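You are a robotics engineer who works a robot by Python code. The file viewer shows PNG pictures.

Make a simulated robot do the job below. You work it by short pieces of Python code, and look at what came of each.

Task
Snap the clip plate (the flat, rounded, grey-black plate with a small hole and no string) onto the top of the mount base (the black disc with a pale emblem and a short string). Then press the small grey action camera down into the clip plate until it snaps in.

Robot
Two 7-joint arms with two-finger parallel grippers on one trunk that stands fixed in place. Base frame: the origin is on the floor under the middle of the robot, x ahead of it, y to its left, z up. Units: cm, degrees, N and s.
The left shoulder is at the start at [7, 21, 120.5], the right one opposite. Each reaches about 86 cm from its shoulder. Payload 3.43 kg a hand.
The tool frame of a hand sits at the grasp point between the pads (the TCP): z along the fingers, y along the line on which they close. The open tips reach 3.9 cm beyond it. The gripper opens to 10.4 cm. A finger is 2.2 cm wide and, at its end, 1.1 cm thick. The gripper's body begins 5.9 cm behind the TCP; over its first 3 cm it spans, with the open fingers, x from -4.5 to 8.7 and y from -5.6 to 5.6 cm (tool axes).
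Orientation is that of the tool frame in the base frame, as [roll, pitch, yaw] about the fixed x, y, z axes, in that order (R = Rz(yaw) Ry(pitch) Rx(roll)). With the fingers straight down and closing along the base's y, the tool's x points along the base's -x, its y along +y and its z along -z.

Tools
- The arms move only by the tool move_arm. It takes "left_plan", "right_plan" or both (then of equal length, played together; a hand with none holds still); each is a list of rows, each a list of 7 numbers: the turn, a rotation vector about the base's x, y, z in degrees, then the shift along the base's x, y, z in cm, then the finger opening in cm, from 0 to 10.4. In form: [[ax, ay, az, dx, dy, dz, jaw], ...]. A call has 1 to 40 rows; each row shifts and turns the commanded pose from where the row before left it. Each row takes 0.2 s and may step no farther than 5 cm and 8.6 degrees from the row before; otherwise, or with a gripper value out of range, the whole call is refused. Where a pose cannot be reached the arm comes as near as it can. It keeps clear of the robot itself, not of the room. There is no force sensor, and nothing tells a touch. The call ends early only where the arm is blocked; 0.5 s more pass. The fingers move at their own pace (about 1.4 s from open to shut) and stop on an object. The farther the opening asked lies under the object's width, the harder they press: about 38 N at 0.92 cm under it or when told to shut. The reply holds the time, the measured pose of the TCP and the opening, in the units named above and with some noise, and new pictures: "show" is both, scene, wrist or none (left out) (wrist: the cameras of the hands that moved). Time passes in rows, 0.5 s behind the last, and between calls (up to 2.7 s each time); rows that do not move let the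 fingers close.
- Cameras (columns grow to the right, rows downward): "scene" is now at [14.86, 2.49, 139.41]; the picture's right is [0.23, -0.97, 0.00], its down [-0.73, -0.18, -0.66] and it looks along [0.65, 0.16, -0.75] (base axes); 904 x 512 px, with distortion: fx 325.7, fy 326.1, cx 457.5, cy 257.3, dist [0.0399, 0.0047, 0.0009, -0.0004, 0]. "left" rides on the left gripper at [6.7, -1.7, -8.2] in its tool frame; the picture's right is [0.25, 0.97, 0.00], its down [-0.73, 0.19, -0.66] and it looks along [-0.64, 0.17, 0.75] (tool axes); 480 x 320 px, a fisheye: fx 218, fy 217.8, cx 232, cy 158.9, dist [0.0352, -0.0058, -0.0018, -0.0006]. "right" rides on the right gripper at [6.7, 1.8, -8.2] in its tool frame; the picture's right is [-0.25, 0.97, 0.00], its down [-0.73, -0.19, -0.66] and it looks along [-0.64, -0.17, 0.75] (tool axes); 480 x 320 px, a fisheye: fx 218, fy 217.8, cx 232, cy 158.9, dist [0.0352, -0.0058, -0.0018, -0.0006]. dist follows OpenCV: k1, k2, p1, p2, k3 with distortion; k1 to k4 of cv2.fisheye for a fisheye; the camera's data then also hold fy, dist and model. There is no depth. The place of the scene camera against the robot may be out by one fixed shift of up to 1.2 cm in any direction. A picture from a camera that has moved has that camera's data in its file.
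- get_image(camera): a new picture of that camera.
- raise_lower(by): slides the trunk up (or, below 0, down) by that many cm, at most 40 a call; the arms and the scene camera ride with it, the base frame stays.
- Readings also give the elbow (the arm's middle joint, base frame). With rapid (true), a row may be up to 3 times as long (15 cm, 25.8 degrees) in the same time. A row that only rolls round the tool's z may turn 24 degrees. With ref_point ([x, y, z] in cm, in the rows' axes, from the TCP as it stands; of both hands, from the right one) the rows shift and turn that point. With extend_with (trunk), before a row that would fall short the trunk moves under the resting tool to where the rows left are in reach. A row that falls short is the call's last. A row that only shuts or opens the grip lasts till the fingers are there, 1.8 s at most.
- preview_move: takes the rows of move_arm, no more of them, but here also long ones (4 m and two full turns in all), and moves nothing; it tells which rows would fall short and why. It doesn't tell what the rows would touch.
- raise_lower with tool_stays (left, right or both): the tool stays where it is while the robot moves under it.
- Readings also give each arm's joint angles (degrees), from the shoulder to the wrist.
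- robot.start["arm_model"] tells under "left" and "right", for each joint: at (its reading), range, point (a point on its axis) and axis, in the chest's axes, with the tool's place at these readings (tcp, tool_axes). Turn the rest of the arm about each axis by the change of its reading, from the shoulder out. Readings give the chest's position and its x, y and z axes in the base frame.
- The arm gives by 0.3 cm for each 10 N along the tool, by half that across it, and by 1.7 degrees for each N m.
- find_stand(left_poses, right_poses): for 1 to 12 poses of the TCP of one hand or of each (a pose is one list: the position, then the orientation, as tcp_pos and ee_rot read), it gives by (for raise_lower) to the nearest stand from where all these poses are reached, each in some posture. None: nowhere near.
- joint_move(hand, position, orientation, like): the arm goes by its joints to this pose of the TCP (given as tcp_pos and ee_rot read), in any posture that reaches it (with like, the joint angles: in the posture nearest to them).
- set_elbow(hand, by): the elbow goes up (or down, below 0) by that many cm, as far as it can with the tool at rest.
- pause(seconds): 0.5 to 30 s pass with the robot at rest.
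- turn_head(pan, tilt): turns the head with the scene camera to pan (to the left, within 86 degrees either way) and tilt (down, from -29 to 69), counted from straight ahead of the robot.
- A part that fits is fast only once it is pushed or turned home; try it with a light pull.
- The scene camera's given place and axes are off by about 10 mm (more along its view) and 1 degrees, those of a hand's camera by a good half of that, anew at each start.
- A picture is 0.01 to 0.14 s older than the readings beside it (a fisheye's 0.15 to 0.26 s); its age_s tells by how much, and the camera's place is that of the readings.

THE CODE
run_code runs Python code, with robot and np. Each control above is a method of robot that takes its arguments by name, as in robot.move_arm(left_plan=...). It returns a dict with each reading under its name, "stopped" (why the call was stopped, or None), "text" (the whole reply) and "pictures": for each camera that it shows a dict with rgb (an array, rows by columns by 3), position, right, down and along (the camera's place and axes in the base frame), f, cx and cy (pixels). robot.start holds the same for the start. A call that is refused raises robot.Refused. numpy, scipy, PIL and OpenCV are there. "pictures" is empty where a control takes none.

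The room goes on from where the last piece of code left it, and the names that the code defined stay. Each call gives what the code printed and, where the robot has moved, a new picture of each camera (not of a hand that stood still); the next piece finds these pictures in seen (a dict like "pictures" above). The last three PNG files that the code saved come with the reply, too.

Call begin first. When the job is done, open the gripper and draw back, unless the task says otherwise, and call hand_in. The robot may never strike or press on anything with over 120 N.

Request:
begin()

```text
The code runs in /workdir/runs/start0.
time: 0.0
left_tcp_pos: [33.81, 29.21, 100.61]
left_ee_rot: [179.9, 0.0, -179.9]
left_finger_gap: 10.42
left_joint angles: [119.1, 60.1, -106.8, 144.1, -83.6, 15.3, 172.8]
left_elbow: [25.22, 50.18, 129.75]
right_tcp_pos: [30.95, 0.28, 104.51]
right_ee_rot: [179.9, 0.0, 180.0]
right_finger_gap: 10.42
right_joint angles: [109.5, 4.6, -81.2, 133.6, -83.6, 20.9, -138.4]
right_elbow: [40.44, -20.61, 132.74]
trunk travel left (down, up): [-70.0, 24.0]
chest position: [0.46, 0.15, 120.5]
chest axes: [[1.0, 0.0002, -0.0033], [-0.0002, 1.0, -0.0016], [0.0033, 0.0016, 1.0]]
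head pan, tilt: [13.6, 48.1]
at 0 s; pictures: scene, right, left
```

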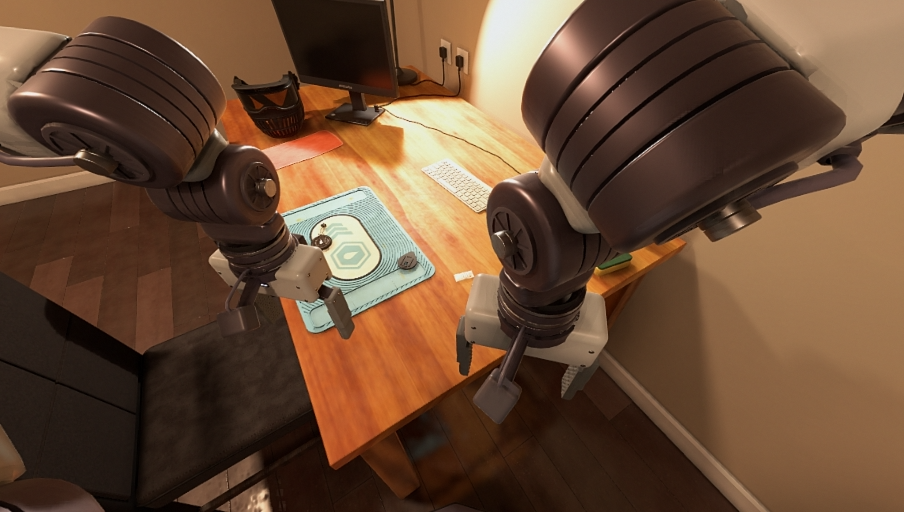

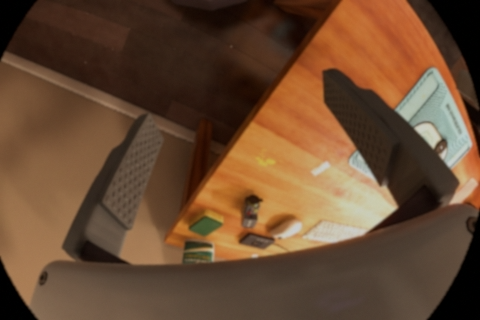

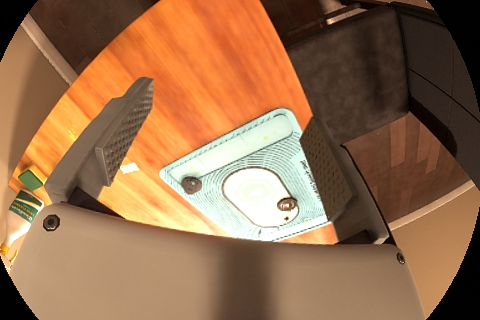

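```python
import numpy as np, cv2
from PIL import Image
print(robot.start.keys())
for k,v in robot.start['pictures'].items():
    print(k,{a:(b if a!='rgb' else b.shape) for a,b in v.items()})
print(robot.start['arm_model'])
print(robot.start['text'])
im=robot.start['pictures']['scene']['rgb']
Image.fromarray(im[150:350,250:520]).resize((1080,800),Image.LANCZOS).save('a.png')
```

```text
dict_keys(['stopped', 'text', 'time', 'left_tcp_pos', 'left_ee_rot', 'left_finger_gap', 'left_joint angles', 'left_elbow', 'right_tcp_pos', 'right_ee_rot', 'right_finger_gap', 'right_joint angles', 'right_elbow', 'trunk travel left (down, up)', 'chest position', 'chest axes', 'head pan, tilt', 'pictures', 'arm_model'])
scene {'position': array([ 14.86,   2.49, 139.41]), 'right': array([ 2.35e-01, -9.72e-01,  8.00e-04]), 'down': array([-0.7259, -0.176 , -0.6649]), 'along': array([ 0.6464,  0.1557, -0.7469]), 'f': 325.7, 'cx': 457.5, 'cy': 257.3, 'fy': 326.1, 'dist': array([ 0.0399,  0.0047,  0.0009, -0.0004,  0.    ]), 'model': 'radial', 'age_s': 0.036, 'rgb': (512, 904, 3)}
right {'position': array([ 24.2 ,   1.95, 112.53]), 'right': array([ 2.525e-01,  9.675e-01, -3.000e-04]), 'down': array([ 0.7296, -0.1902,  0.657 ]), 'along': array([ 0.6356, -0.1661, -0.754 ]), 'f': 218.0, 'cx': 232.0, 'cy': 158.9, 'fy': 217.8, 'dist': array([ 0.0352, -0.0058, -0.0018, -0.0006]), 'model': 'fisheye', 'age_s': 0.234, 'rgb': (320, 480, 3)}
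left {'position': array([ 27.1 ,  27.63, 108.86]), 'right': array([-0.2535,  0.9673, -0.0018]), 'down': array([0.7298, 0.1926, 0.656 ]), 'along': array([ 0.6349,  0.1649, -0.7548]), 'f': 218.0, 'cx': 232.0, 'cy': 158.9, 'fy': 217.8, 'dist': array([ 0.0352, -0.0058, -0.0018, -0.0006]), 'model': 'fisheye', 'age_s': 0.156, 'rgb': (320, 480, 3)}
{'left': {'at': [119.14, 60.1, -106.78, 144.12, -83.64, 15.25, 172.81], 'range': [[-66.0, 170.0], [-23.0, 147.0], [-147.0, 147.0], [2.0, 144.0], [-84.0, 84.0], [-115.0, 115.0], [-172.0, 172.0]], 'point': [[6.61, 13.69, 0.07], [6.61, 20.76, 0.08], [11.24, 30.0, 2.69], [24.66, 50.09, 9.26], [31.01, 28.55, 7.65], [33.03, 28.82, 0.36], [33.06, 28.83, -5.14]], 'axis': [[0.0, -1.0, -0.0016], [-0.4898, -0.0014, 0.8718], [-0.4346, -0.8665, -0.2455], [0.2507, 0.1454, -0.9571], [-0.9556, -0.121, -0.2687], [-0.1261, 0.992, 0.0019], [-0.0056, -0.0026, 1.0]], 'slides': [False, False, False, False, False, False, False], 'tcp': [33.14, 28.87, -19.59], 'tool_axes': [[-1.0, -0.001, -0.0056], [-0.001, 1.0, 0.0026], [0.0056, 0.0026, -1.0]]}, 'right': {'at': [109.52, 4.62, -81.21, 133.57, -83.56, 20.89, -138.35], 'range': [[-66.0, 170.0], [-23.0, 147.0], [-147.0, 147.0], [2.0, 144.0], [-84.0, 84.0], [-115.0, 115.0], [-172.0, 172.0]], 'point': [[6.61, -14.07, 0.02], [6.61, -21.14, 0.01], [16.61, -22.0, 3.59], [40.0, -21.03, 12.47], [28.06, -1.99, 11.18], [30.12, -0.18, 4.12], [30.15, -0.16, -1.38]], 'axis': [[0.0, -1.0, -0.0016], [0.3373, 0.0015, -0.9414], [0.9384, -0.081, 0.336], [-0.3449, -0.1537, 0.926], [0.696, 0.62, 0.3622], [-0.6645, 0.7473, -0.0022], [0.0059, 0.0023, -1.0]], 'slides': [False, False, False, False, False, False, False], 'tcp': [30.24, -0.13, -15.83], 'tool_axes': [[-1.0, 0.0, -0.0059], [0.0, 1.0, 0.0023], [0.0059, 0.0023, -1.0]]}}
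time: 0.0
left_tcp_pos: [33.81, 29.21, 100.61]
left_ee_rot: [179.9, 0.0, -179.9]
left_finger_gap: 10.42
left_joint angles: [119.1, 60.1, -106.8, 144.1, -83.6, 15.3, 172.8]
left_elbow: [25.22, 50.18, 129.75]
right_tcp_pos: [30.95, 0.28, 104.51]
right_ee_rot: [179.9, 0.0, 180.0]
right_finger_gap: 10.42
right_joint angles: [109.5, 4.6, -81.2, 133.6, -83.6, 20.9, -138.4]
right_elbow: [40.44, -20.61, 132.74]
trunk travel left (down, up): [-70.0, 24.0]
chest position: [0.46, 0.15, 120.5]
chest axes: [[1.0, 0.0002, -0.0033], [-0.0002, 1.0, -0.0016], [0.0033, 0.0016, 1.0]]
head pan, tilt: [13.6, 48.1]
at 0 s; pictures: a.png
```

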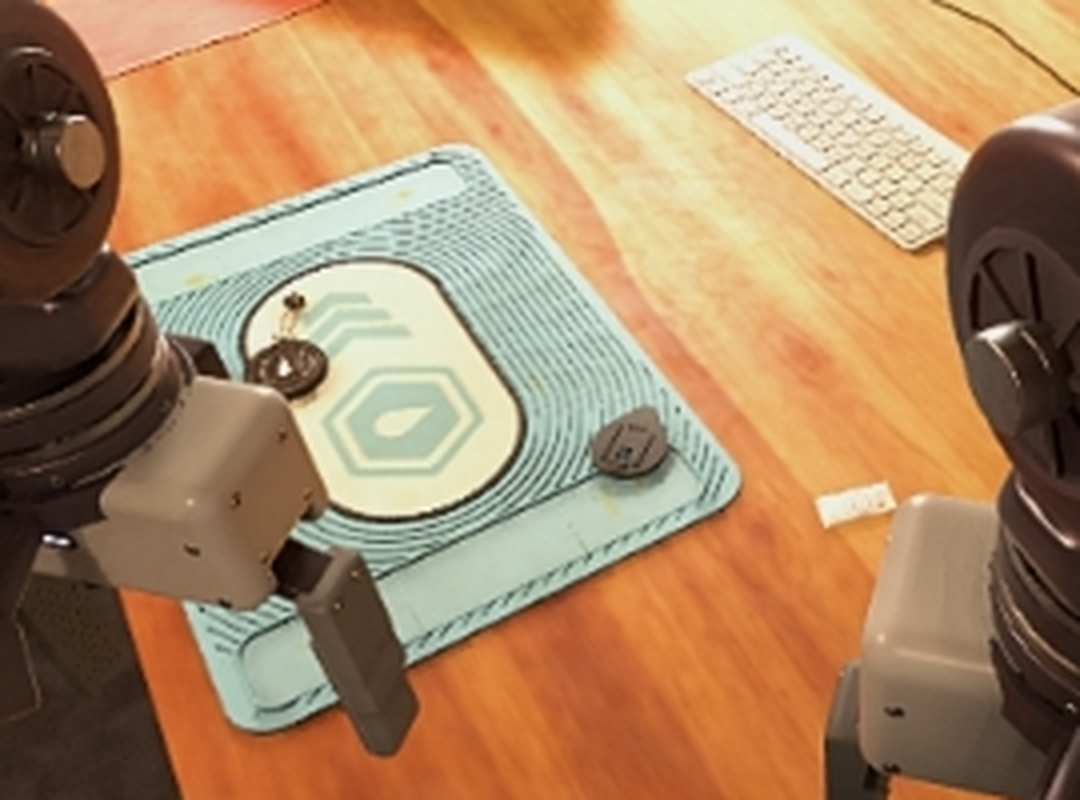

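```python
from scipy.spatial.transform import Rotation as Rot
def ray(p,u,v):
    K=np.array([[p['f'],0,p['cx']],[0,p.get('fy',p['f']),p['cy']],[0,0,1.]])
    pt=np.array([[[u,v]]],float)
    if p['model']=='fisheye':
        xd=(u-p['cx'])/p['f']; yd=(v-p['cy'])/p['fy']; td=np.hypot(xd,yd); k=p['dist']; t=td
        for _ in range(20):
            f=t*(1+k[0]*t**2+k[1]*t**4+k[2]*t**6+k[3]*t**8)-td
            df=1+3*k[0]*t**2+5*k[1]*t**4+7*k[2]*t**6+9*k[3]*t**8
            t-=f/df
        d=np.array([np.sin(t)*xd/max(td,1e-9),np.sin(t)*yd/max(td,1e-9),np.cos(t)])
    else:
        n=cv2.undistortPoints(pt,K,np.array(p['dist'],float))[0,0]
        d=np.array([n[0],n[1],1.])
    w=d[0]*np.array(p['right'])+d[1]*np.array(p['down'])+d[2]*np.array(p['along'])
    return np.array(p['position'],float),w/np.linalg.norm(w)
def onz(p,u,v,z):
    o,d=ray(p,u,v); return o+d*(z-o[2])/d[2]
def proj(p,X):
    X=np.atleast_2d(np.array(X,float))-np.array(p['position'])
    c=np.stack([X@np.array(p['right']),X@np.array(p['down']),X@np.array(p['along'])],1)
    if p['model']=='fisheye':
        r=np.hypot(c[:,0],c[:,1]); t=np.arctan2(r,c[:,2]); k=p['dist']
        td=t*(1+k[0]*t**2+k[1]*t**4+k[2]*t**6+k[3]*t**8)
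        s=td/np.maximum(r,1e-9)
        return np.stack([p['cx']+p['f']*c[:,0]*s,p['cy']+p['fy']*c[:,1]*s],1)
    K=np.array([[p['f'],0,p['cx']],[0,p['fy'],p['cy']],[0,0,1.]])
    return cv2.projectPoints(c,np.zeros(3),np.zeros(3),K,np.array(p['dist'],float))[0][:,0]
def tri(obs):
    A=np.zeros((3,3));b=np.zeros(3)
    for p,u,v in obs:
        o,d=ray(p,u,v);M=np.eye(3)-np.outer(d,d);A+=M;b+=M@o
    X=np.linalg.solve(A,b)
    return X,[np.round(proj(p,X)[0]-[u,v],1) for p,u,v in obs]
def crop(p,u0,v0,u1,v1,s,name,gamma=1.0):
    im=p['rgb'] if isinstance(p,dict) else p
    c=im[v0:v1,u0:u1]
    if gamma!=1: c=(255*(c/255.)**gamma).astype(np.uint8)
    Image.fromarray(c).resize((int((u1-u0)*s),int((v1-v0)*s)),Image.BICUBIC).save(name)
S=robot.start['pictures']
print(tri([(S['scene'],407.5,261),(S['left'],191,184)]))
print(tri([(S['scene'],322,242),(S['left'],287,205)]))
print(tri([(S['scene'],464,276),(S['left'],129,168),(S['right'],321,169)]))
crop(S['right'],160,140,380,270,5,'a.png')
crop(S['left'],140,100,340,250,5,'b.png')
```

```text
(array([65.62685496, 27.94426767, 75.3038346 ]), [array([0.5, 1.3]), array([0.5, 1.4])])
(array([66.71475512, 52.67870291, 75.66574559]), [array([0.3, 0.2]), array([0.3, 0.3])])
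(array([63.31950779, 13.29663359, 76.35715052]), [array([-3.1,  1. ]), array([-0.3,  1.5]), array([-2.8,  0.7])])
at 0 s; pictures: a.png, b.png
```

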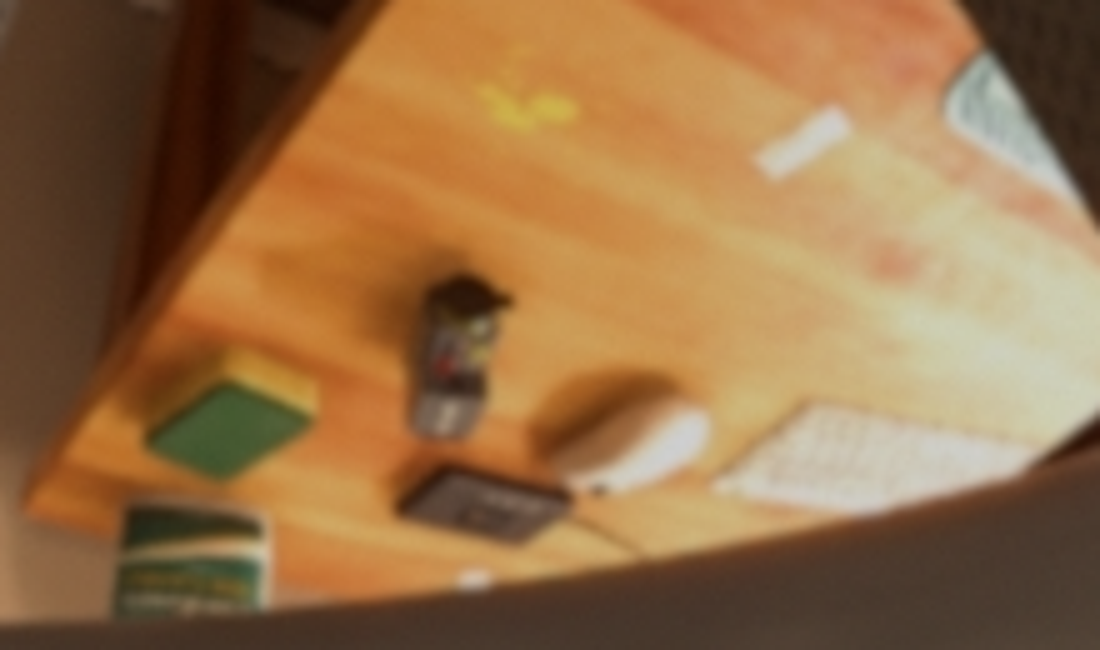

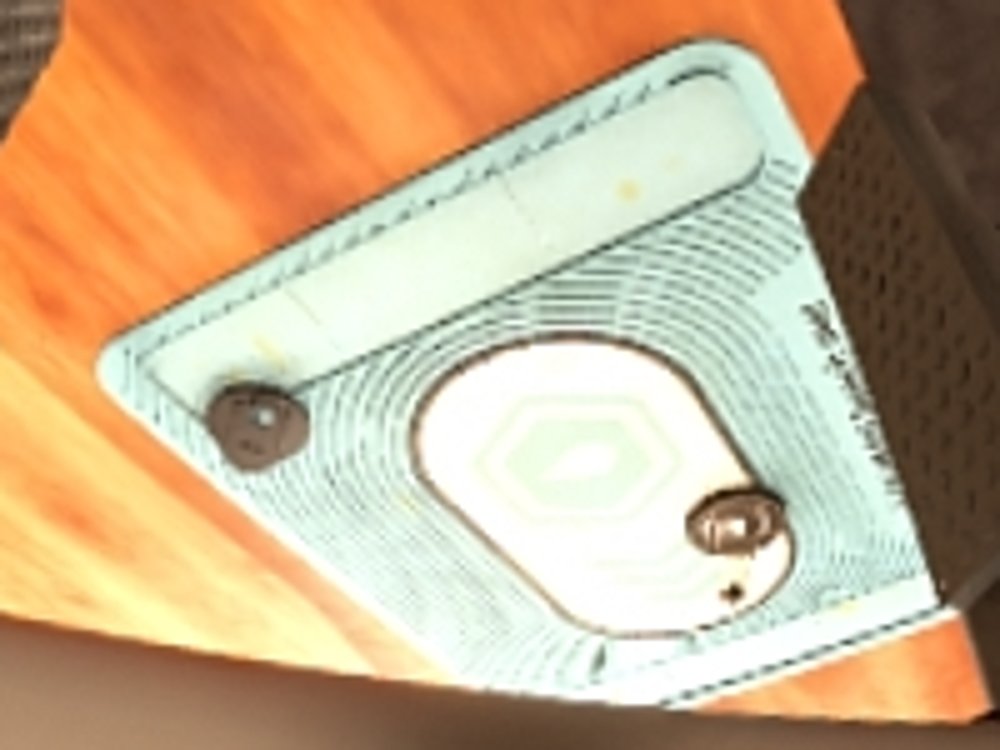

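```python
for n,(u,v) in dict(dark=(252,200),darktop=(249,222),black=(257,240),mouse=(287,228),sponge=(205,222),can=(198,245),corner=(166,240),yellow=(265,161)).items():
    print(n,onz(S['right'],u,v,75).round(1))
for n,(u,v) in dict(c1=(333,465),c2=(685,243),c3=(462,97),mat1=(313,333),mat2=(436,272),mat3=(367,186),mask=(280,130),mon=(355,115),e=(280,300)).items():
    print(n,onz(S['scene'],u,v,75).round(1))
crop(S['scene'],560,220,720,320,6,'a.png')
crop(S['left'],0,100,160,280,5,'b.png')
```

```text
dark [71.9 -4.8 75. ]
darktop [82.9 -7.8 75. ]
black [95.9 -7.4 75. ]
mouse [90.6  3.9 75. ]
sponge [ 79.5 -21.4  75. ]
can [ 94.6 -29.8  75. ]
corner [ 88.8 -40.6  75. ]
yellow [58.4  0.9 75. ]
c1 [20.8 25.2 75. ]
c2 [ 90.2 -42.7  75. ]
c3 [167.7  37.2  75. ]
mat1 [41.8 41.3 75. ]
mat2 [64.5 20.1 75. ]
mat3 [93.9 52.  75. ]
mask [119.5  99.8  75. ]
mon [139.   77.3  75. ]
e [47.8 53.2 75. ]
at 0 s; pictures: a.png, b.png
```

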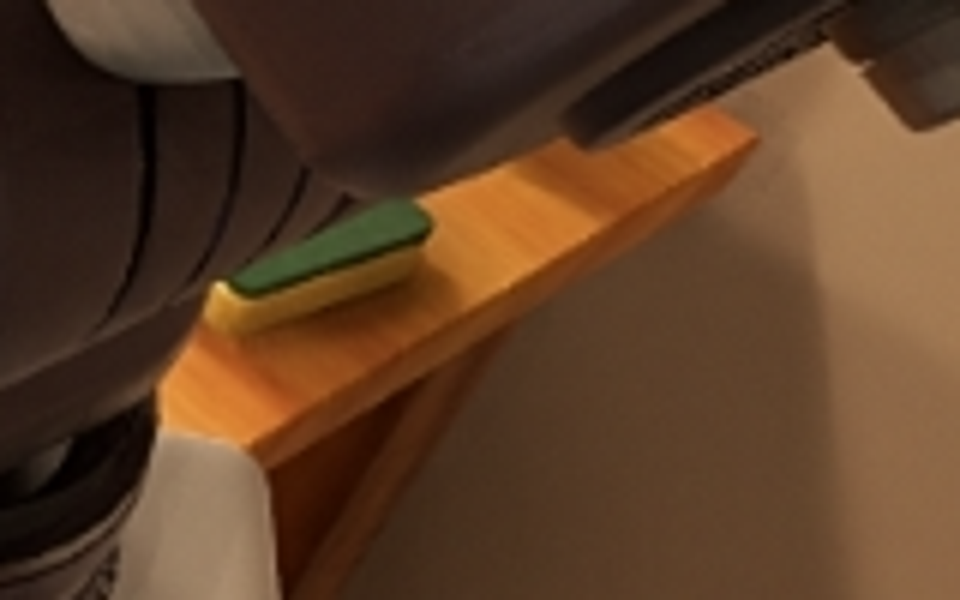

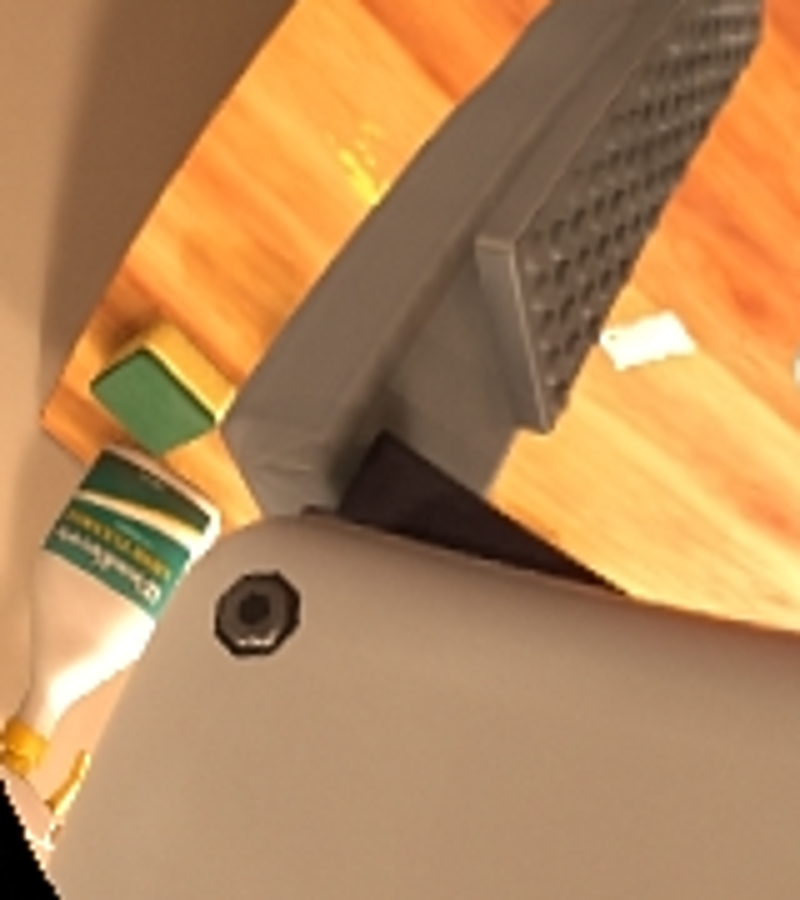

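```python
state={'last':robot.start}
def RM(e): return Rot.from_euler('xyz',e,degrees=True)
def pose(h,r=None):
    r=r or state['last']; return np.array(r[h+'_tcp_pos'],float),RM(r[h+'_ee_rot'])
def down(yaw=0,tilt=0):
    # fingers down; yaw about z from default (tool x -> -x); tilt: fingers lean toward the hand's forward (+)
    return Rot.from_euler('z',yaw,degrees=True)*Rot.from_euler('y',-tilt,degrees=True)*RM([180,0,180])
cmd={h:list(pose(h))+[10.4] for h in('left','right')}
def rows_to(h,pos=None,R=None,jaw=None,step=3.0,astep=6.0,n=None):
    p0,R0,j0=cmd[h]
    pos=p0 if pos is None else np.array(pos,float); R=R0 if R is None else R; jaw=j0 if jaw is None else jaw
    rv=(R*R0.inv()).as_rotvec(degrees=True); d=pos-p0
    m=max(1,int(np.ceil(max(np.linalg.norm(d)/step,np.linalg.norm(rv)/astep))))
    if n: m=max(m,n)
    return [list(rv/m)+list(d/m)+[jaw] for _ in range(m)],(pos,R,jaw)
def report(r):
    state['last']=r
    for h in('left','right'):
        print(h,r[h+'_tcp_pos'],r[h+'_ee_rot'],'gap',r[h+'_finger_gap'],'J',r[h+'_joint angles'],'elb',r[h+'_elbow'])
    print('t',r['time'],'stopped',r['stopped'],'chest',r['chest position'])
def go(h,pos=None,R=None,jaw=None,step=3.0,astep=6.0,n=None,show=None,quiet=False,**kw):
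    rows,t=rows_to(h,pos,R,jaw,step,astep,n)
    for i in range(0,len(rows),40):
        a={h+'_plan':[[float(x) for x in q] for q in rows[i:i+40]]}
        if show: a['show']=show
        r=robot.move_arm(**a,**kw); state['last']=r
        if r['stopped']:
            print('STOPPED',r['text']); p,Rr=pose(h); cmd[h]=[p,Rr,t[2]]; return r
    cmd[h]=list(t)
    p,Rr=pose(h)
    if not quiet: print(h,'at',p,r[h+'_ee_rot'],'gap',r[h+'_finger_gap'],'err',(p-t[0]).round(2),(Rr*t[1].inv()).as_rotvec(degrees=True).round(2),'J',r[h+'_joint angles'])
    return r
def prev(h,pos=None,R=None):
    rows,t=rows_to(h,pos,R,None)
    print(robot.preview_move(**{h+'_plan':[[float(x) for x in q] for q in rows[:40]]})['text'])
prev('right',[62,-8,97],down(0))
prev('left',[58,42,97],down(0))
```

```text
right hand would fall short: row 9, 10, 11, 12 (row 9: joint 3, 7 at its end (1 is at the shoulder); short by 2.7 cm and 0.0 degrees; another posture of the arm reaches the last pose; with extend_with the robot looks for a place from which the rows are in reach)
every row is in reach
at 0 s; pictures: scene
```

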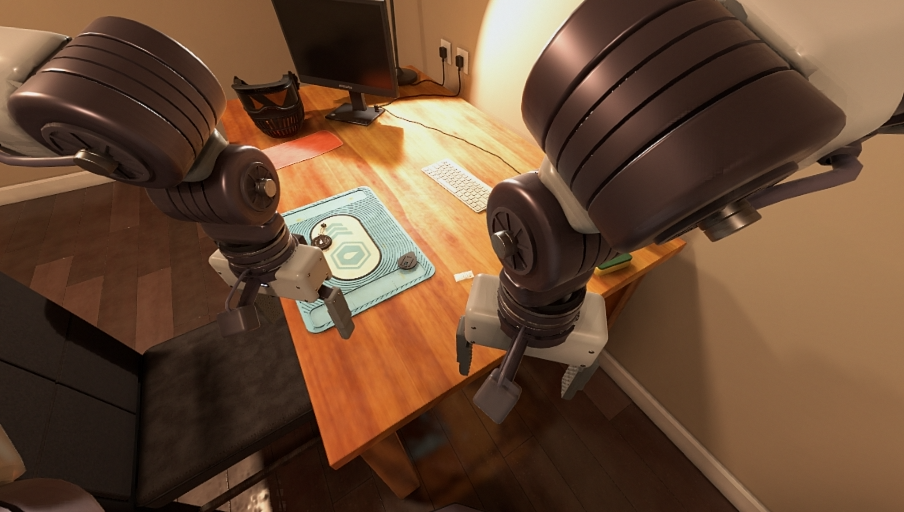

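```python
from scipy.optimize import least_squares
AM=robot.start['arm_model']
def fk(h,q,chest=None):
    m=AM[h]; Rm=np.eye(3); t=np.zeros(3); pts=[]
    for i in range(7):
        a=np.array(m['axis'][i]);a=a/np.linalg.norm(a); p=np.array(m['point'][i])
        pts.append(Rm@p+t)
        Ri=Rot.from_rotvec(a*np.radians(q[i]-m['at'][i])).as_matrix()
        t=Rm@(p-Ri@p)+t; Rm=Rm@Ri
    r=state['last']; C=np.array(r['chest axes']).T; c=np.array(r['chest position'] if chest is None else chest)
    T=np.array(m['tool_axes']).T
    return C@(Rm@np.array(m['tcp'])+t)+c, Rot.from_matrix(C@Rm@T), [C@p+c for p in pts]
for h in('left','right'):
    p,R,pts=fk(h,robot.start[h+'_joint angles']); print(p,R.as_euler('xyz',degrees=True),pts[3])
def ik(h,pos,R,chest=None,tries=12,q0=None,seed=0):
    rg=np.array(AM[h]['range']); mid=rg.mean(1); hw=(rg[:,1]-rg[:,0])/2
    rng=np.random.default_rng(seed); out=[]
    def res(q):
        p,Rr,_=fk(h,q,chest)
        return np.r_[(p-pos)*3,(Rr*R.inv()).as_rotvec(degrees=True),((q-mid)/hw)**4*0.5]
    for k in range(tries):
        s=np.clip(np.array(q0,float),rg[:,0]+.1,rg[:,1]-.1) if (q0 is not None and k==0) else mid+hw*rng.uniform(-.8,.8,7)
        o=least_squares(res,s,bounds=(rg[:,0],rg[:,1]),max_nfev=60)
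        e=np.linalg.norm(o.fun[:6])
        if e<0.5: out.append((float(np.min(np.minimum(o.x-rg[:,0],rg[:,1]-o.x))),o.x.round(0),fk(h,o.x,chest)[2][3].round(0)))
    out.sort(key=lambda x:-x[0]); return out
import time
t=time.time()
for h,pos in(('left',[66,53,78]),('left',[66,28,78]),('left',[72,-5,80]),('right',[72,-5,80]),('right',[66,28,78]),('right',[66,53,80])):
    for yaw in(0,90,180,-90):
        o=ik(h,np.array(pos,float),down(yaw),chest=[0.46,0.15,105],tries=4)
        print(h,pos,yaw,o[:1])
print(time.time()-t)
```

```text
[ 33.50276172  28.980068   100.73142391] [ 1.79983346e+02  3.25077360e-02 -1.79927799e+02] [ 25.14713051  50.25990114 129.58484076]
[ 3.06360277e+01 -1.52343322e-02  1.04559016e+02] [-1.79997931e+02  1.51678398e-01 -1.79902794e+02] [ 40.50943846 -20.83968986 132.86045195]
left [66, 53, 78] 0 []
left [66, 53, 78] 90 []
left [66, 53, 78] 180 []
left [66, 53, 78] -90 []
left [66, 28, 78] 0 [(13.941256257140594, array([  99.,   13., -133.,   37.,  -70.,   37.,  117.]), array([ 42.,  27., 108.]))]
left [66, 28, 78] 90 [(14.370083372107416, array([ 99.,  -0., 133.,  38.,  68.,  38., -43.]), array([ 42.,  23., 109.]))]
left [66, 28, 78] 180 []
left [66, 28, 78] -90 []
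left [72, -5, 80] 0 []
left [72, -5, 80] 90 []
left [72, -5, 80] 180 []
left [72, -5, 80] -90 []
right [72, -5, 80] 0 []
right [72, -5, 80] 90 []
right [72, -5, 80] 180 []
right [72, -5, 80] -90 []
right [66, 28, 78] 0 []
right [66, 28, 78] 90 []
right [66, 28, 78] 180 []
right [66, 28, 78] -90 []
right [66, 53, 80] 0 []
right [66, 53, 80] 90 []
right [66, 53, 80] 180 []
right [66, 53, 80] -90 []
13.514250755310059
at 0 s; pictures: none, as the robot has not moved
```

```python
_AMc={h:(np.array(AM[h]['axis'])/np.linalg.norm(AM[h]['axis'],axis=1)[:,None],np.array(AM[h]['point']),np.array(AM[h]['at']),np.array(AM[h]['tcp']),np.array(AM[h]['tool_axes']).T) for h in('left','right')}
def fkm(h,q,c):
    ax,pt,at,tcp,T=_AMc[h]; Rm=np.eye(3); t=np.zeros(3); pts=[]; axs=[]
    for i in range(7):
        pts.append(Rm@pt[i]+t); axs.append(Rm@ax[i])
        Ri=cv2.Rodrigues(ax[i]*np.radians(q[i]-at[i]))[0]
        t=Rm@(pt[i]-Ri@pt[i])+t; Rm=Rm@Ri
    return Rm@tcp+t+c,Rm@T,np.array(pts)+c
def ik(h,pos,R,cz=None,tries=8,q0=None,seed=0):
    c=np.array(state['last']['chest position'],float)+[0.3,0.1,0]
    if cz is not None: c[2]=cz
    rg=np.array(AM[h]['range']); mid=rg.mean(1); hw=(rg[:,1]-rg[:,0])/2
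    rng=np.random.default_rng(seed); out=[]; Rt=R.as_matrix(); pos=np.array(pos,float)
    def res(q):
        p,Rr,_=fkm(h,q,c)
        return np.r_[(p-pos)*3,np.degrees(cv2.Rodrigues(Rr@Rt.T)[0][:,0]),((q-mid)/hw)**4*0.3]
    for k in range(tries):
        s=np.clip(np.array(q0,float),rg[:,0]+.1,rg[:,1]-.1) if (q0 is not None and k==0) else mid+hw*rng.uniform(-.8,.8,7)
        o=least_squares(res,s,bounds=(rg[:,0],rg[:,1]),max_nfev=60)
        e=np.linalg.norm(o.fun[:6])
        if e<0.5: out.append((round(float(np.min(np.minimum(o.x-rg[:,0],rg[:,1]-o.x))),0),o.x.round(0).tolist(),fkm(h,o.x,c)[2][3].round(0).tolist()))
    out.sort(key=lambda x:-x[0]); return out
t=time.time()
for h,pos in(('left',[66,53,78]),('left',[66,28,78]),('left',[72,-5,80]),('right',[72,-5,80])):
    sh=np.array([7,21 if h=='left' else -21]); az=np.degrees(np.arctan2(pos[1]-sh[1],pos[0]-sh[0]))
    for tilt in(0,15,30):
      for flip in (0,180):
        R=down(az,tilt)*Rot.from_euler('z',flip,degrees=True)
        o=ik(h,pos,R,cz=102,tries=6)
        print(h,pos,round(az),tilt,flip,o[:1])
print(time.time()-t)
print(down(0,30).as_matrix().round(2))
```

```text
left [66, 53, 78] 28 0 0 []
left [66, 53, 78] 28 0 180 []
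left [66, 53, 78] 28 15 0 [(17.0, [98.0, 24.0, 130.0, 26.0, 60.0, 34.0, -125.0], [39.0, 38.0, 105.0])]
left [66, 53, 78] 28 15 180 [(25.0, [71.0, 34.0, 6.0, 27.0, -59.0, -83.0, -126.0], [36.0, 41.0, 95.0])]
left [66, 53, 78] 28 30 0 [(27.0, [96.0, 6.0, 104.0, 60.0, 57.0, -7.0, -129.0], [42.0, 28.0, 105.0])]
left [66, 53, 78] 28 30 180 [(24.0, [53.0, 30.0, 19.0, 59.0, -60.0, -85.0, -125.0], [33.0, 40.0, 86.0])]
left [66, 28, 78] 7 0 0 [(14.0, [102.0, -1.0, 132.0, 41.0, 70.0, 39.0, -126.0], [43.0, 23.0, 108.0])]
left [66, 28, 78] 7 0 180 [(12.0, [103.0, 14.0, -135.0, 42.0, -70.0, 39.0, -54.0], [42.0, 28.0, 108.0])]
left [66, 28, 78] 7 15 0 [(17.0, [103.0, 31.0, -114.0, 70.0, -67.0, 5.0, 137.0], [39.0, 37.0, 108.0])]
left [66, 28, 78] 7 15 180 [(13.0, [100.0, 31.0, -108.0, 69.0, -71.0, 3.0, -45.0], [39.0, 37.0, 107.0])]
left [66, 28, 78] 7 30 0 [(20.0, [96.0, 40.0, -102.0, 87.0, -64.0, -18.0, 141.0], [36.0, 42.0, 105.0])]
left [66, 28, 78] 7 30 180 [(19.0, [96.0, 40.0, -101.0, 87.0, -65.0, -19.0, -40.0], [36.0, 42.0, 105.0])]
left [72, -5, 80] -22 0 0 []
left [72, -5, 80] -22 0 180 []
left [72, -5, 80] -22 15 0 [(5.0, [77.0, -18.0, -6.0, 22.0, -29.0, -84.0, 26.0], [41.0, 10.0, 98.0])]
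left [72, -5, 80] -22 15 180 []
left [72, -5, 80] -22 30 0 [(18.0, [93.0, -5.0, -94.0, 42.0, -62.0, -7.0, 115.0], [42.0, 15.0, 104.0])]
left [72, -5, 80] -22 30 180 [(18.0, [95.0, -5.0, -99.0, 44.0, -60.0, -4.0, -62.0], [42.0, 15.0, 105.0])]
right [72, -5, 80] 14 0 0 []
right [72, -5, 80] 14 0 180 []
right [72, -5, 80] 14 15 0 [(17.0, [78.0, -6.0, -7.0, 23.0, -65.0, -82.0, 60.0], [42.0, -17.0, 98.0])]
right [72, -5, 80] 14 15 180 [(15.0, [101.0, -8.0, -131.0, 30.0, -60.0, 34.0, -54.0], [42.0, -13.0, 107.0])]
right [72, -5, 80] 14 30 0 [(20.0, [94.0, 10.0, -95.0, 59.0, -64.0, -11.0, 124.0], [43.0, -24.0, 104.0])]
right [72, -5, 80] 14 30 180 [(31.0, [102.0, 8.0, -114.0, 63.0, -53.0, -0.0, -45.0], [42.0, -23.0, 108.0])]
22.588815450668335
[[-0.87  0.    0.5 ]
 [ 0.    1.    0.  ]
 [-0.5   0.   -0.87]]
at 0 s; pictures: none, as the robot has not moved
```

```python
prev('right',[58,-12,100],down(15,20))
prev('left',[56,42,98],down(25,15))
```

```text
right hand would fall short: row 7, 8, 9, 10, 11 (row 7: joint 3, 7 at its end (1 is at the shoulder); short by 1.6 cm and 1.0 degrees; another posture of the arm reaches the last pose; with extend_with the robot looks for a place from which the rows are in reach)
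every row is in reach
at 0 s; pictures: scene
```

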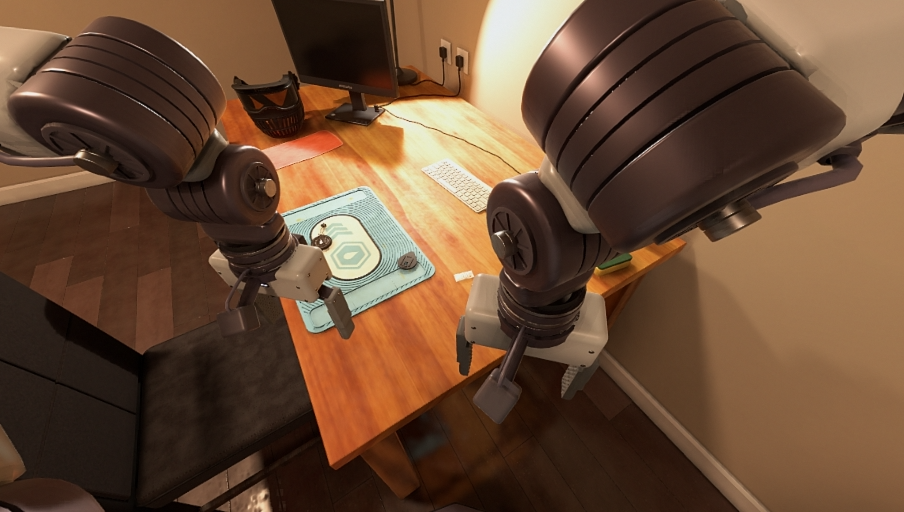

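```python
def dn(yaw=0,tilt=0,roll=0):
    # flipped hand: camera on the far side; fingers lean outward by tilt toward azimuth yaw
    return down(yaw,tilt)*Rot.from_euler('z',180+roll,degrees=True)
go('left',[40,34,101])
go('right',[38,-8,104.5])
for h in('left','right'):
    go(h,R=down(-80),astep=8)
    go(h,R=down(-160),astep=8)
prev('right',[62,-10,100],dn(15,25))
prev('left',[60,42,98],dn(25,25))
```

```text
left at [ 39.84  33.72 100.97] [-180.0, 0.0, 180.0] gap 10.42 err [-0.16 -0.28 -0.03] [-0.1 -0.  -0.1] J [129.8, 59.0, -125.9, 126.0, -78.1, 15.2, 152.3]
right at [ 37.86  -8.18 104.43] [-180.0, -0.1, 180.0] gap 10.42 err [-0.14 -0.18 -0.07] [-0.1  0.1  0. ] J [121.8, 20.8, -103.9, 130.1, -69.0, 21.1, -160.4]
left at [ 39.77  33.86 101.15] [-179.8, 0.0, 99.9] gap 10.42 err [-0.23 -0.14  0.15] [-0.03  0.2  -0.1 ] J [130.5, 58.5, -127.1, 125.6, -77.4, 15.4, 71.9]
left at [ 39.79  33.91 101.14] [179.8, 0.1, 19.7] gap 10.42 err [-0.21 -0.09  0.14] [-0.22  0.03 -0.3 ] J [131.8, 58.3, -129.5, 125.7, -75.7, 15.2, -8.3]
right at [ 37.85  -8.26 104.7 ] [-179.8, -0.2, 100.0] gap 10.42 err [-0.15 -0.26  0.2 ] [0.16 0.23 0.  ] J [121.2, 21.4, -102.2, 130.1, -70.5, 21.6, -80.6]
right at [ 37.79  -8.3  104.37] [-179.9, 0.2, 19.9] gap 10.42 err [-0.21 -0.3  -0.13] [ 0.03  0.22 -0.1 ] J [122.5, 20.6, -105.0, 130.0, -67.8, 21.2, -0.3]
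every row is in reach
every row is in reach
at 15 s; pictures: scene, right, left
```

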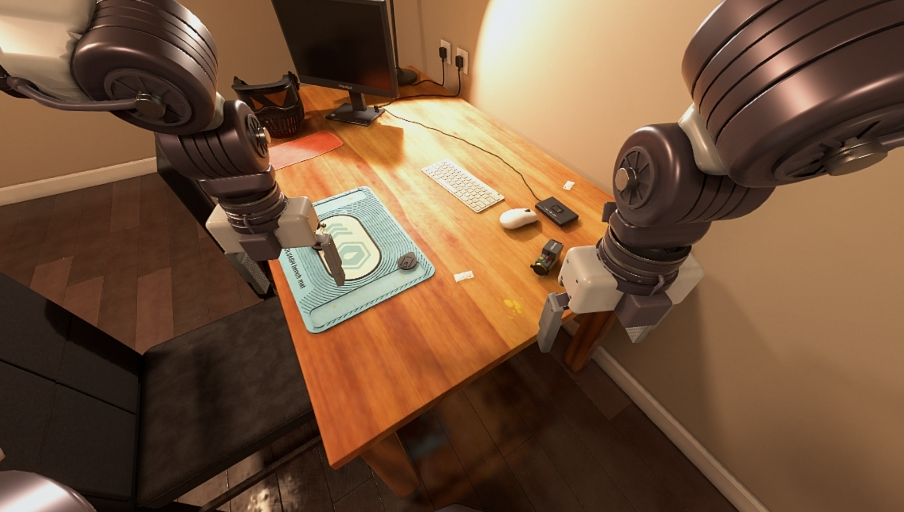

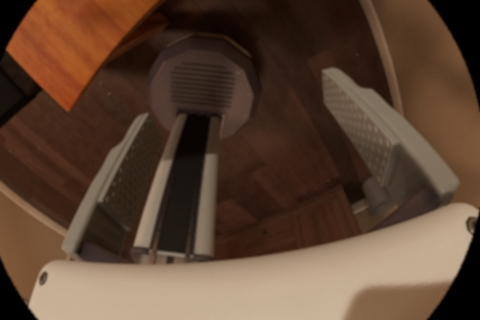

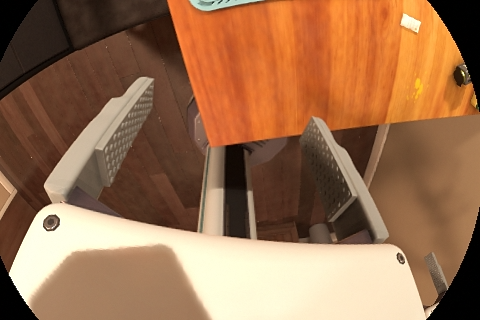

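```python
crop(seen['scene'],490,190,600,290,9,'a.png')
go('right',[66,-8,100],dn(15,25))
go('left',[62,42,98],dn(25,25))
```

```text
right at [ 65.69  -8.25 100.11] [179.8, -24.7, 15.3] gap 10.42 err [-0.31 -0.25  0.11] [-0.25  0.24  0.22] J [109.4, 16.3, -116.7, 82.6, -55.9, 1.3, -36.8]
left at [62.05 41.76 97.98] [-180.0, -24.7, 25.1] gap 10.42 err [ 0.05 -0.24 -0.02] [-0.13  0.27  0.1 ] J [112.4, 48.5, -124.1, 85.6, -62.0, -6.0, -28.9]
at 20 s; pictures: scene, right, left, a.png
```

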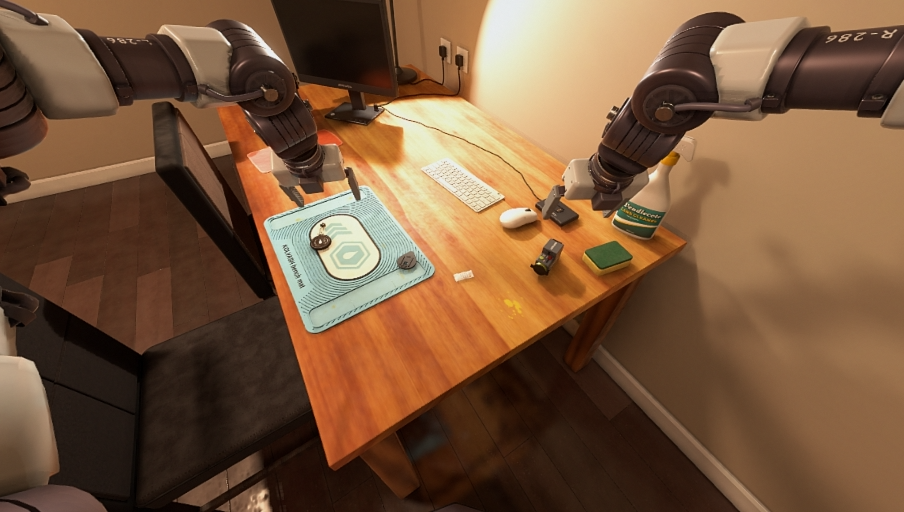

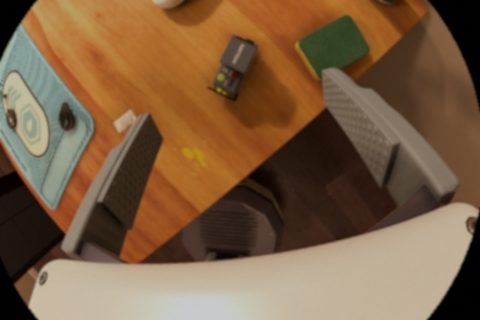

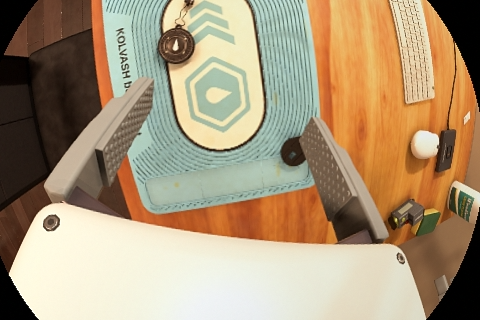

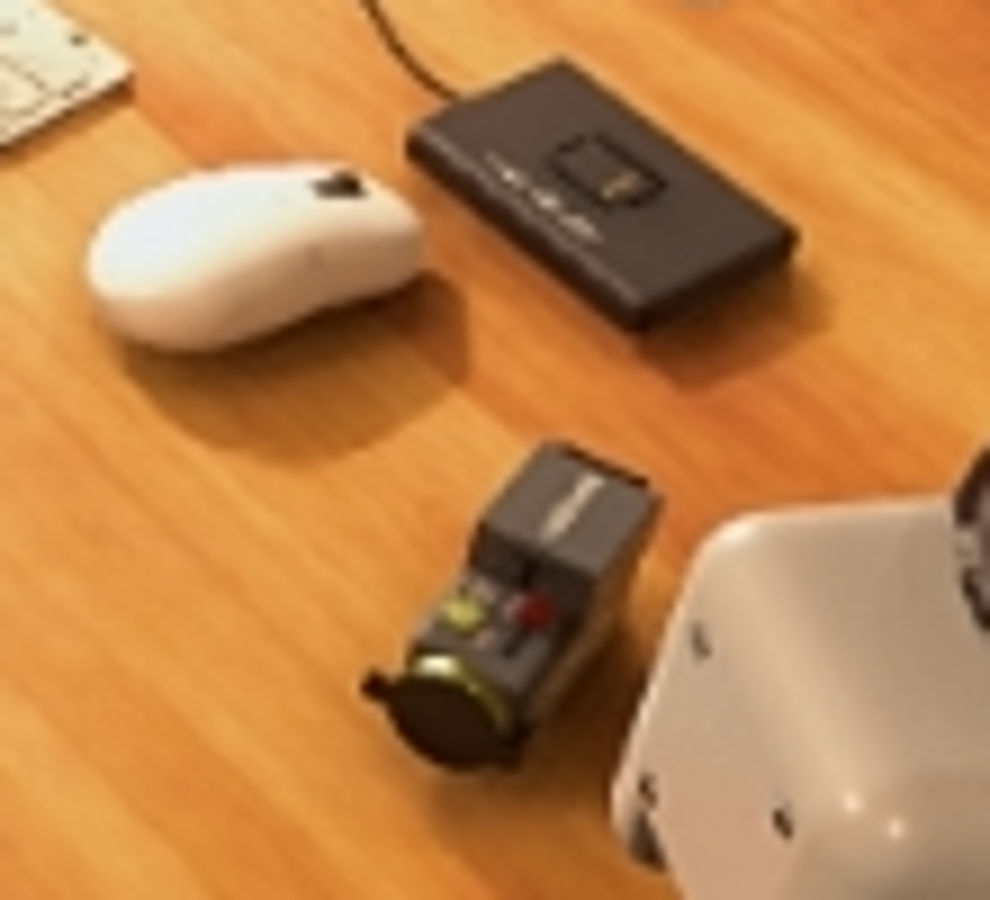

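```python
V={}
V['s1']=seen['scene'];V['l1']=seen['left'];V['r1']=seen['right']
crop(seen['left'],120,0,340,190,5,'a.png',0.7)
crop(seen['right'],180,20,290,120,8,'b.png',0.7)
r=robot.turn_head(pan=60,tilt=50); state['last']=r
V['s2']=r['pictures']['scene']
Image.fromarray((255*(V['s2']['rgb']/255.)**0.7).astype(np.uint8)).save('c.png')
report(r)
```

```text
left [62.06, 41.8, 98.01] [-180.0, -24.8, 25.2] gap 10.42 J [112.4, 48.5, -124.1, 85.5, -61.9, -6.1, -28.9] elb [31.38, 45.84, 128.7]
right [65.72, -8.22, 100.11] [179.8, -24.9, 15.3] gap 10.42 J [109.6, 16.3, -116.6, 82.8, -56.0, 1.3, -36.6] elb [40.21, -28.53, 130.6]
t 21.1 stopped None chest [0.57, 0.21, 120.47]
at 21 s; pictures: scene, a.png, b.png, c.png
```

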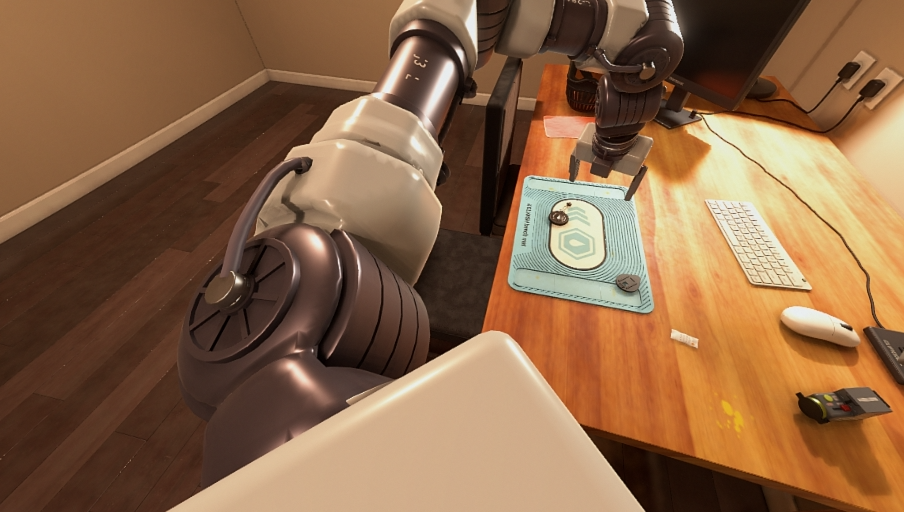

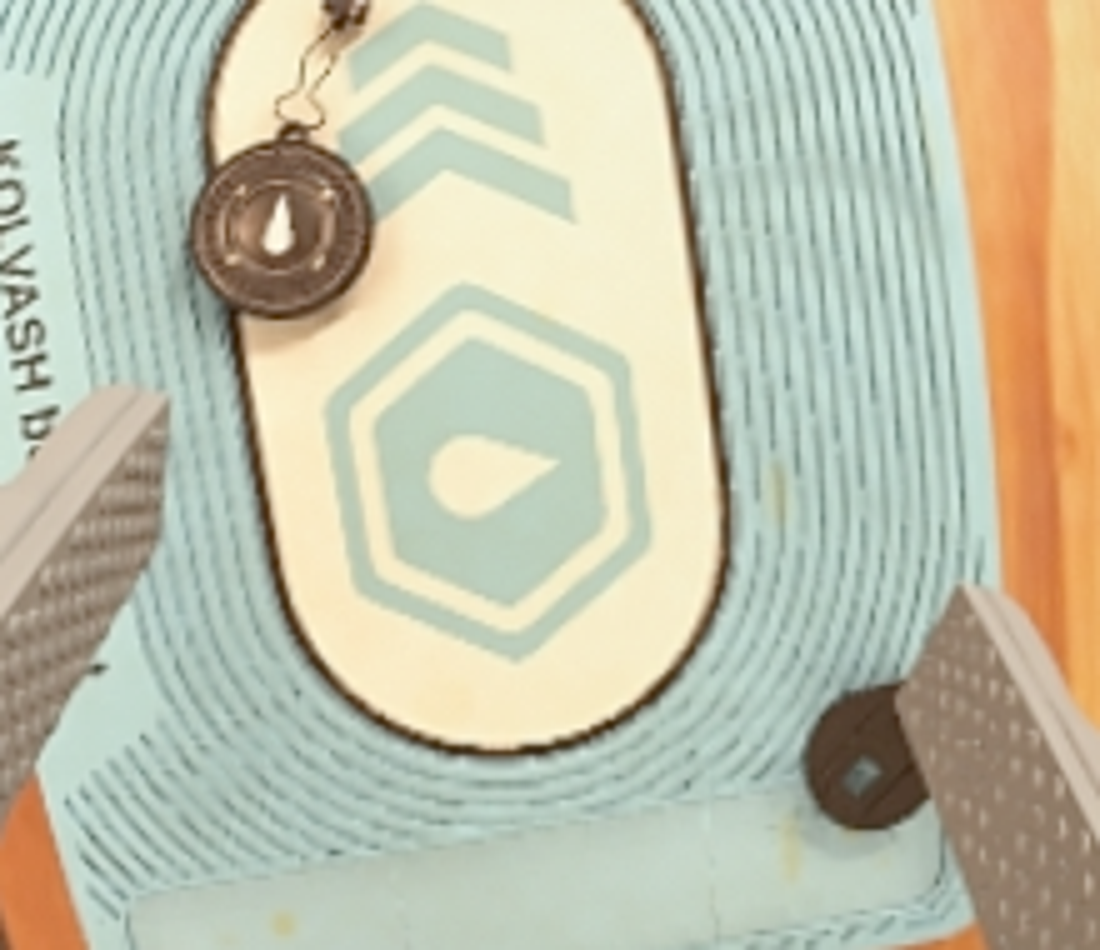

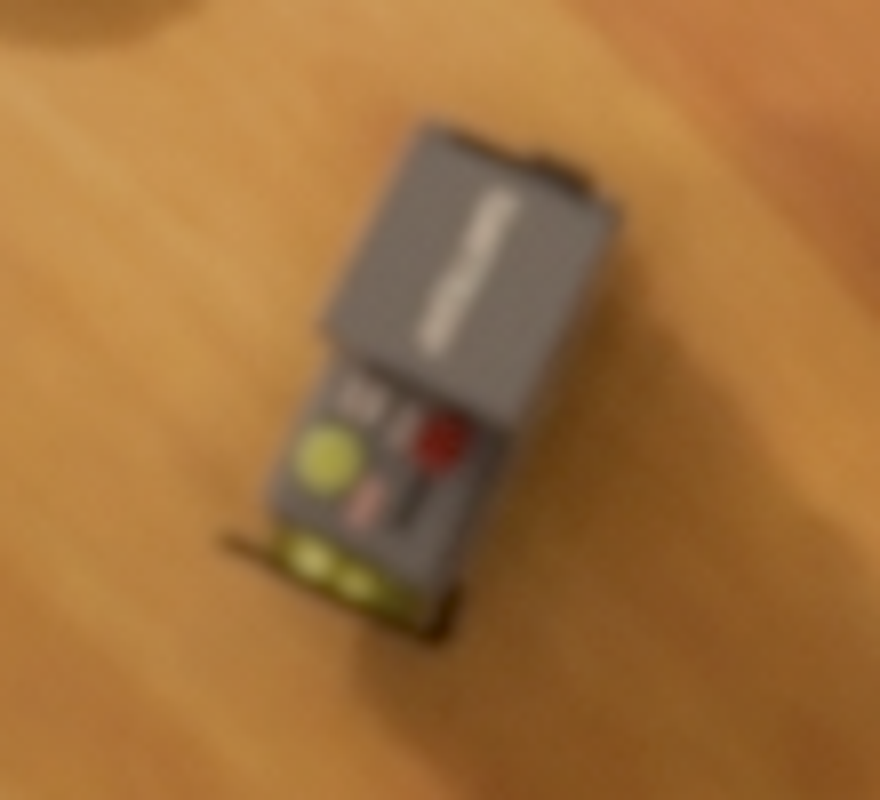

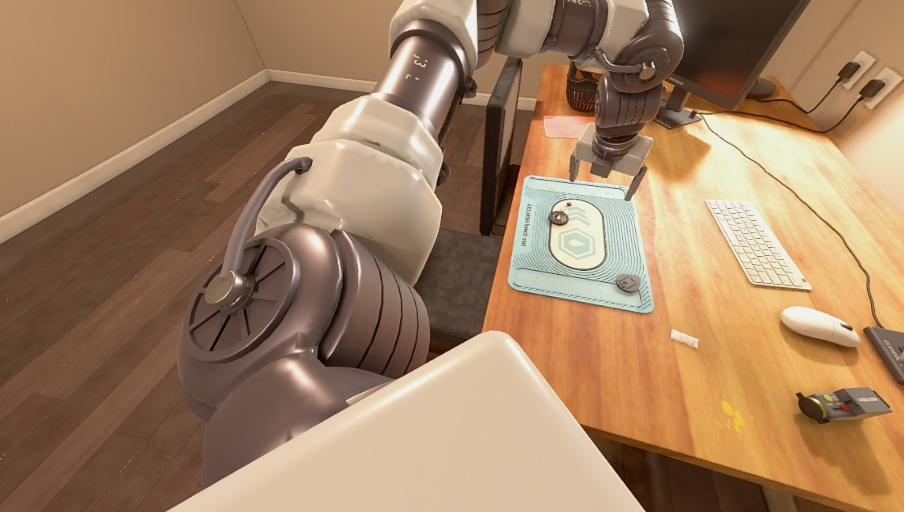

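```python
print(onz(S['scene'],143,352,45),onz(S['scene'],135,500,45),onz(S['scene'],0,272,90),onz(S['scene'],0,272,100))
print(tri([(V['s1'],158,104),(V['s2'],494,105)]))
r=robot.turn_head(pan=22,tilt=42); state['last']=r
r=robot.raise_lower(by=-14,tool_stays='both'); report(r)
```

```text
[ 37.87163491 104.43240948  45.        ] [ 8.7243374  75.45337975 45.        ] [34.76973817 92.42680443 90.        ] [ 30.74024249  74.22465822 100.        ]
(array([ 20.16302177,  15.78302598, 134.05665904]), [array([-149.7,   55.9]), array([108. , -14.7])])
left [61.93, 41.72, 98.0] [-180.0, -24.8, 25.2] gap 10.42 J [125.7, 45.2, -120.2, 79.3, -76.6, 4.0, -33.8] elb [29.89, 44.19, 121.25]
right [65.74, -8.24, 100.15] [179.8, -24.9, 15.3] gap 10.42 J [122.9, 14.1, -114.4, 76.3, -64.4, 16.1, -39.7] elb [37.02, -26.93, 124.96]
t 25.3 stopped None chest [0.4, 0.05, 106.78]
at 25 s; pictures: scene
```

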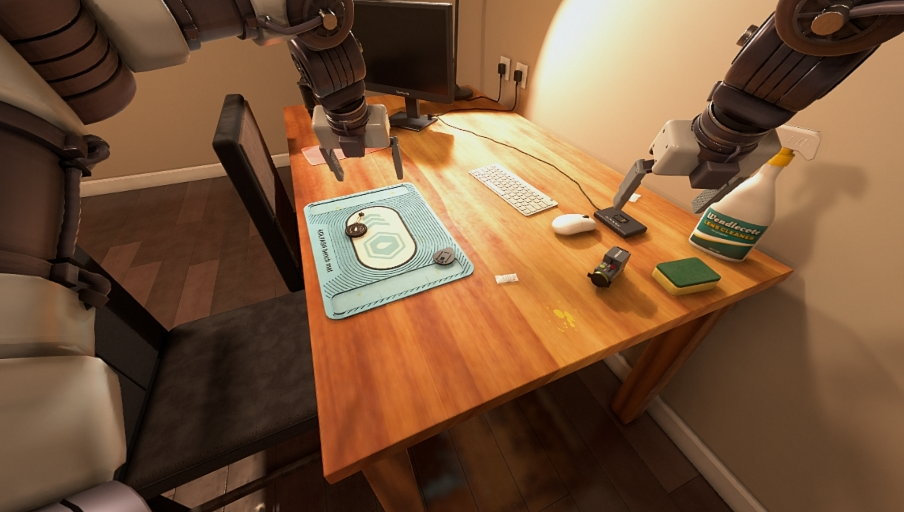

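```python
V['s3']=seen['scene']
print(tri([(V['s1'],320,242),(V['l1'],176.5,45.5),(V['s3'],356,229),(S['left'],287,204)]))
print(tri([(V['s1'],552.5,245),(V['r1'],239,54),(V['s3'],617.5,253)]))
go('left',[65,51,85],dn(28,25))
go('right',[72,-7,90],dn(12,25))
```

```text
(array([66.50545528, 52.69259292, 75.94220215]), [array([ 0.9, -0.2]), array([0.4, 0.2]), array([-0.4,  1.7]), array([0.8, 1.6])])
(array([73.81761935, -7.10764364, 82.21564914]), [array([ 0.3, -0.7]), array([1.5, 0.8]), array([-1.5,  0.2])])
left at [64.97 50.78 85.08] [180.0, -25.2, 28.0] gap 10.42 err [-0.03 -0.22  0.08] [ 0.09 -0.18 -0.  ] J [108.7, 48.2, -123.2, 63.1, -59.7, 2.1, -45.0]
right at [71.89 -7.16 90.19] [180.0, -25.0, 12.3] gap 10.42 err [-0.11 -0.16  0.19] [-0.   0.   0.3] J [109.8, 6.9, -119.1, 59.6, -57.0, 13.0, -43.7]
at 29 s; pictures: scene, right, left
```

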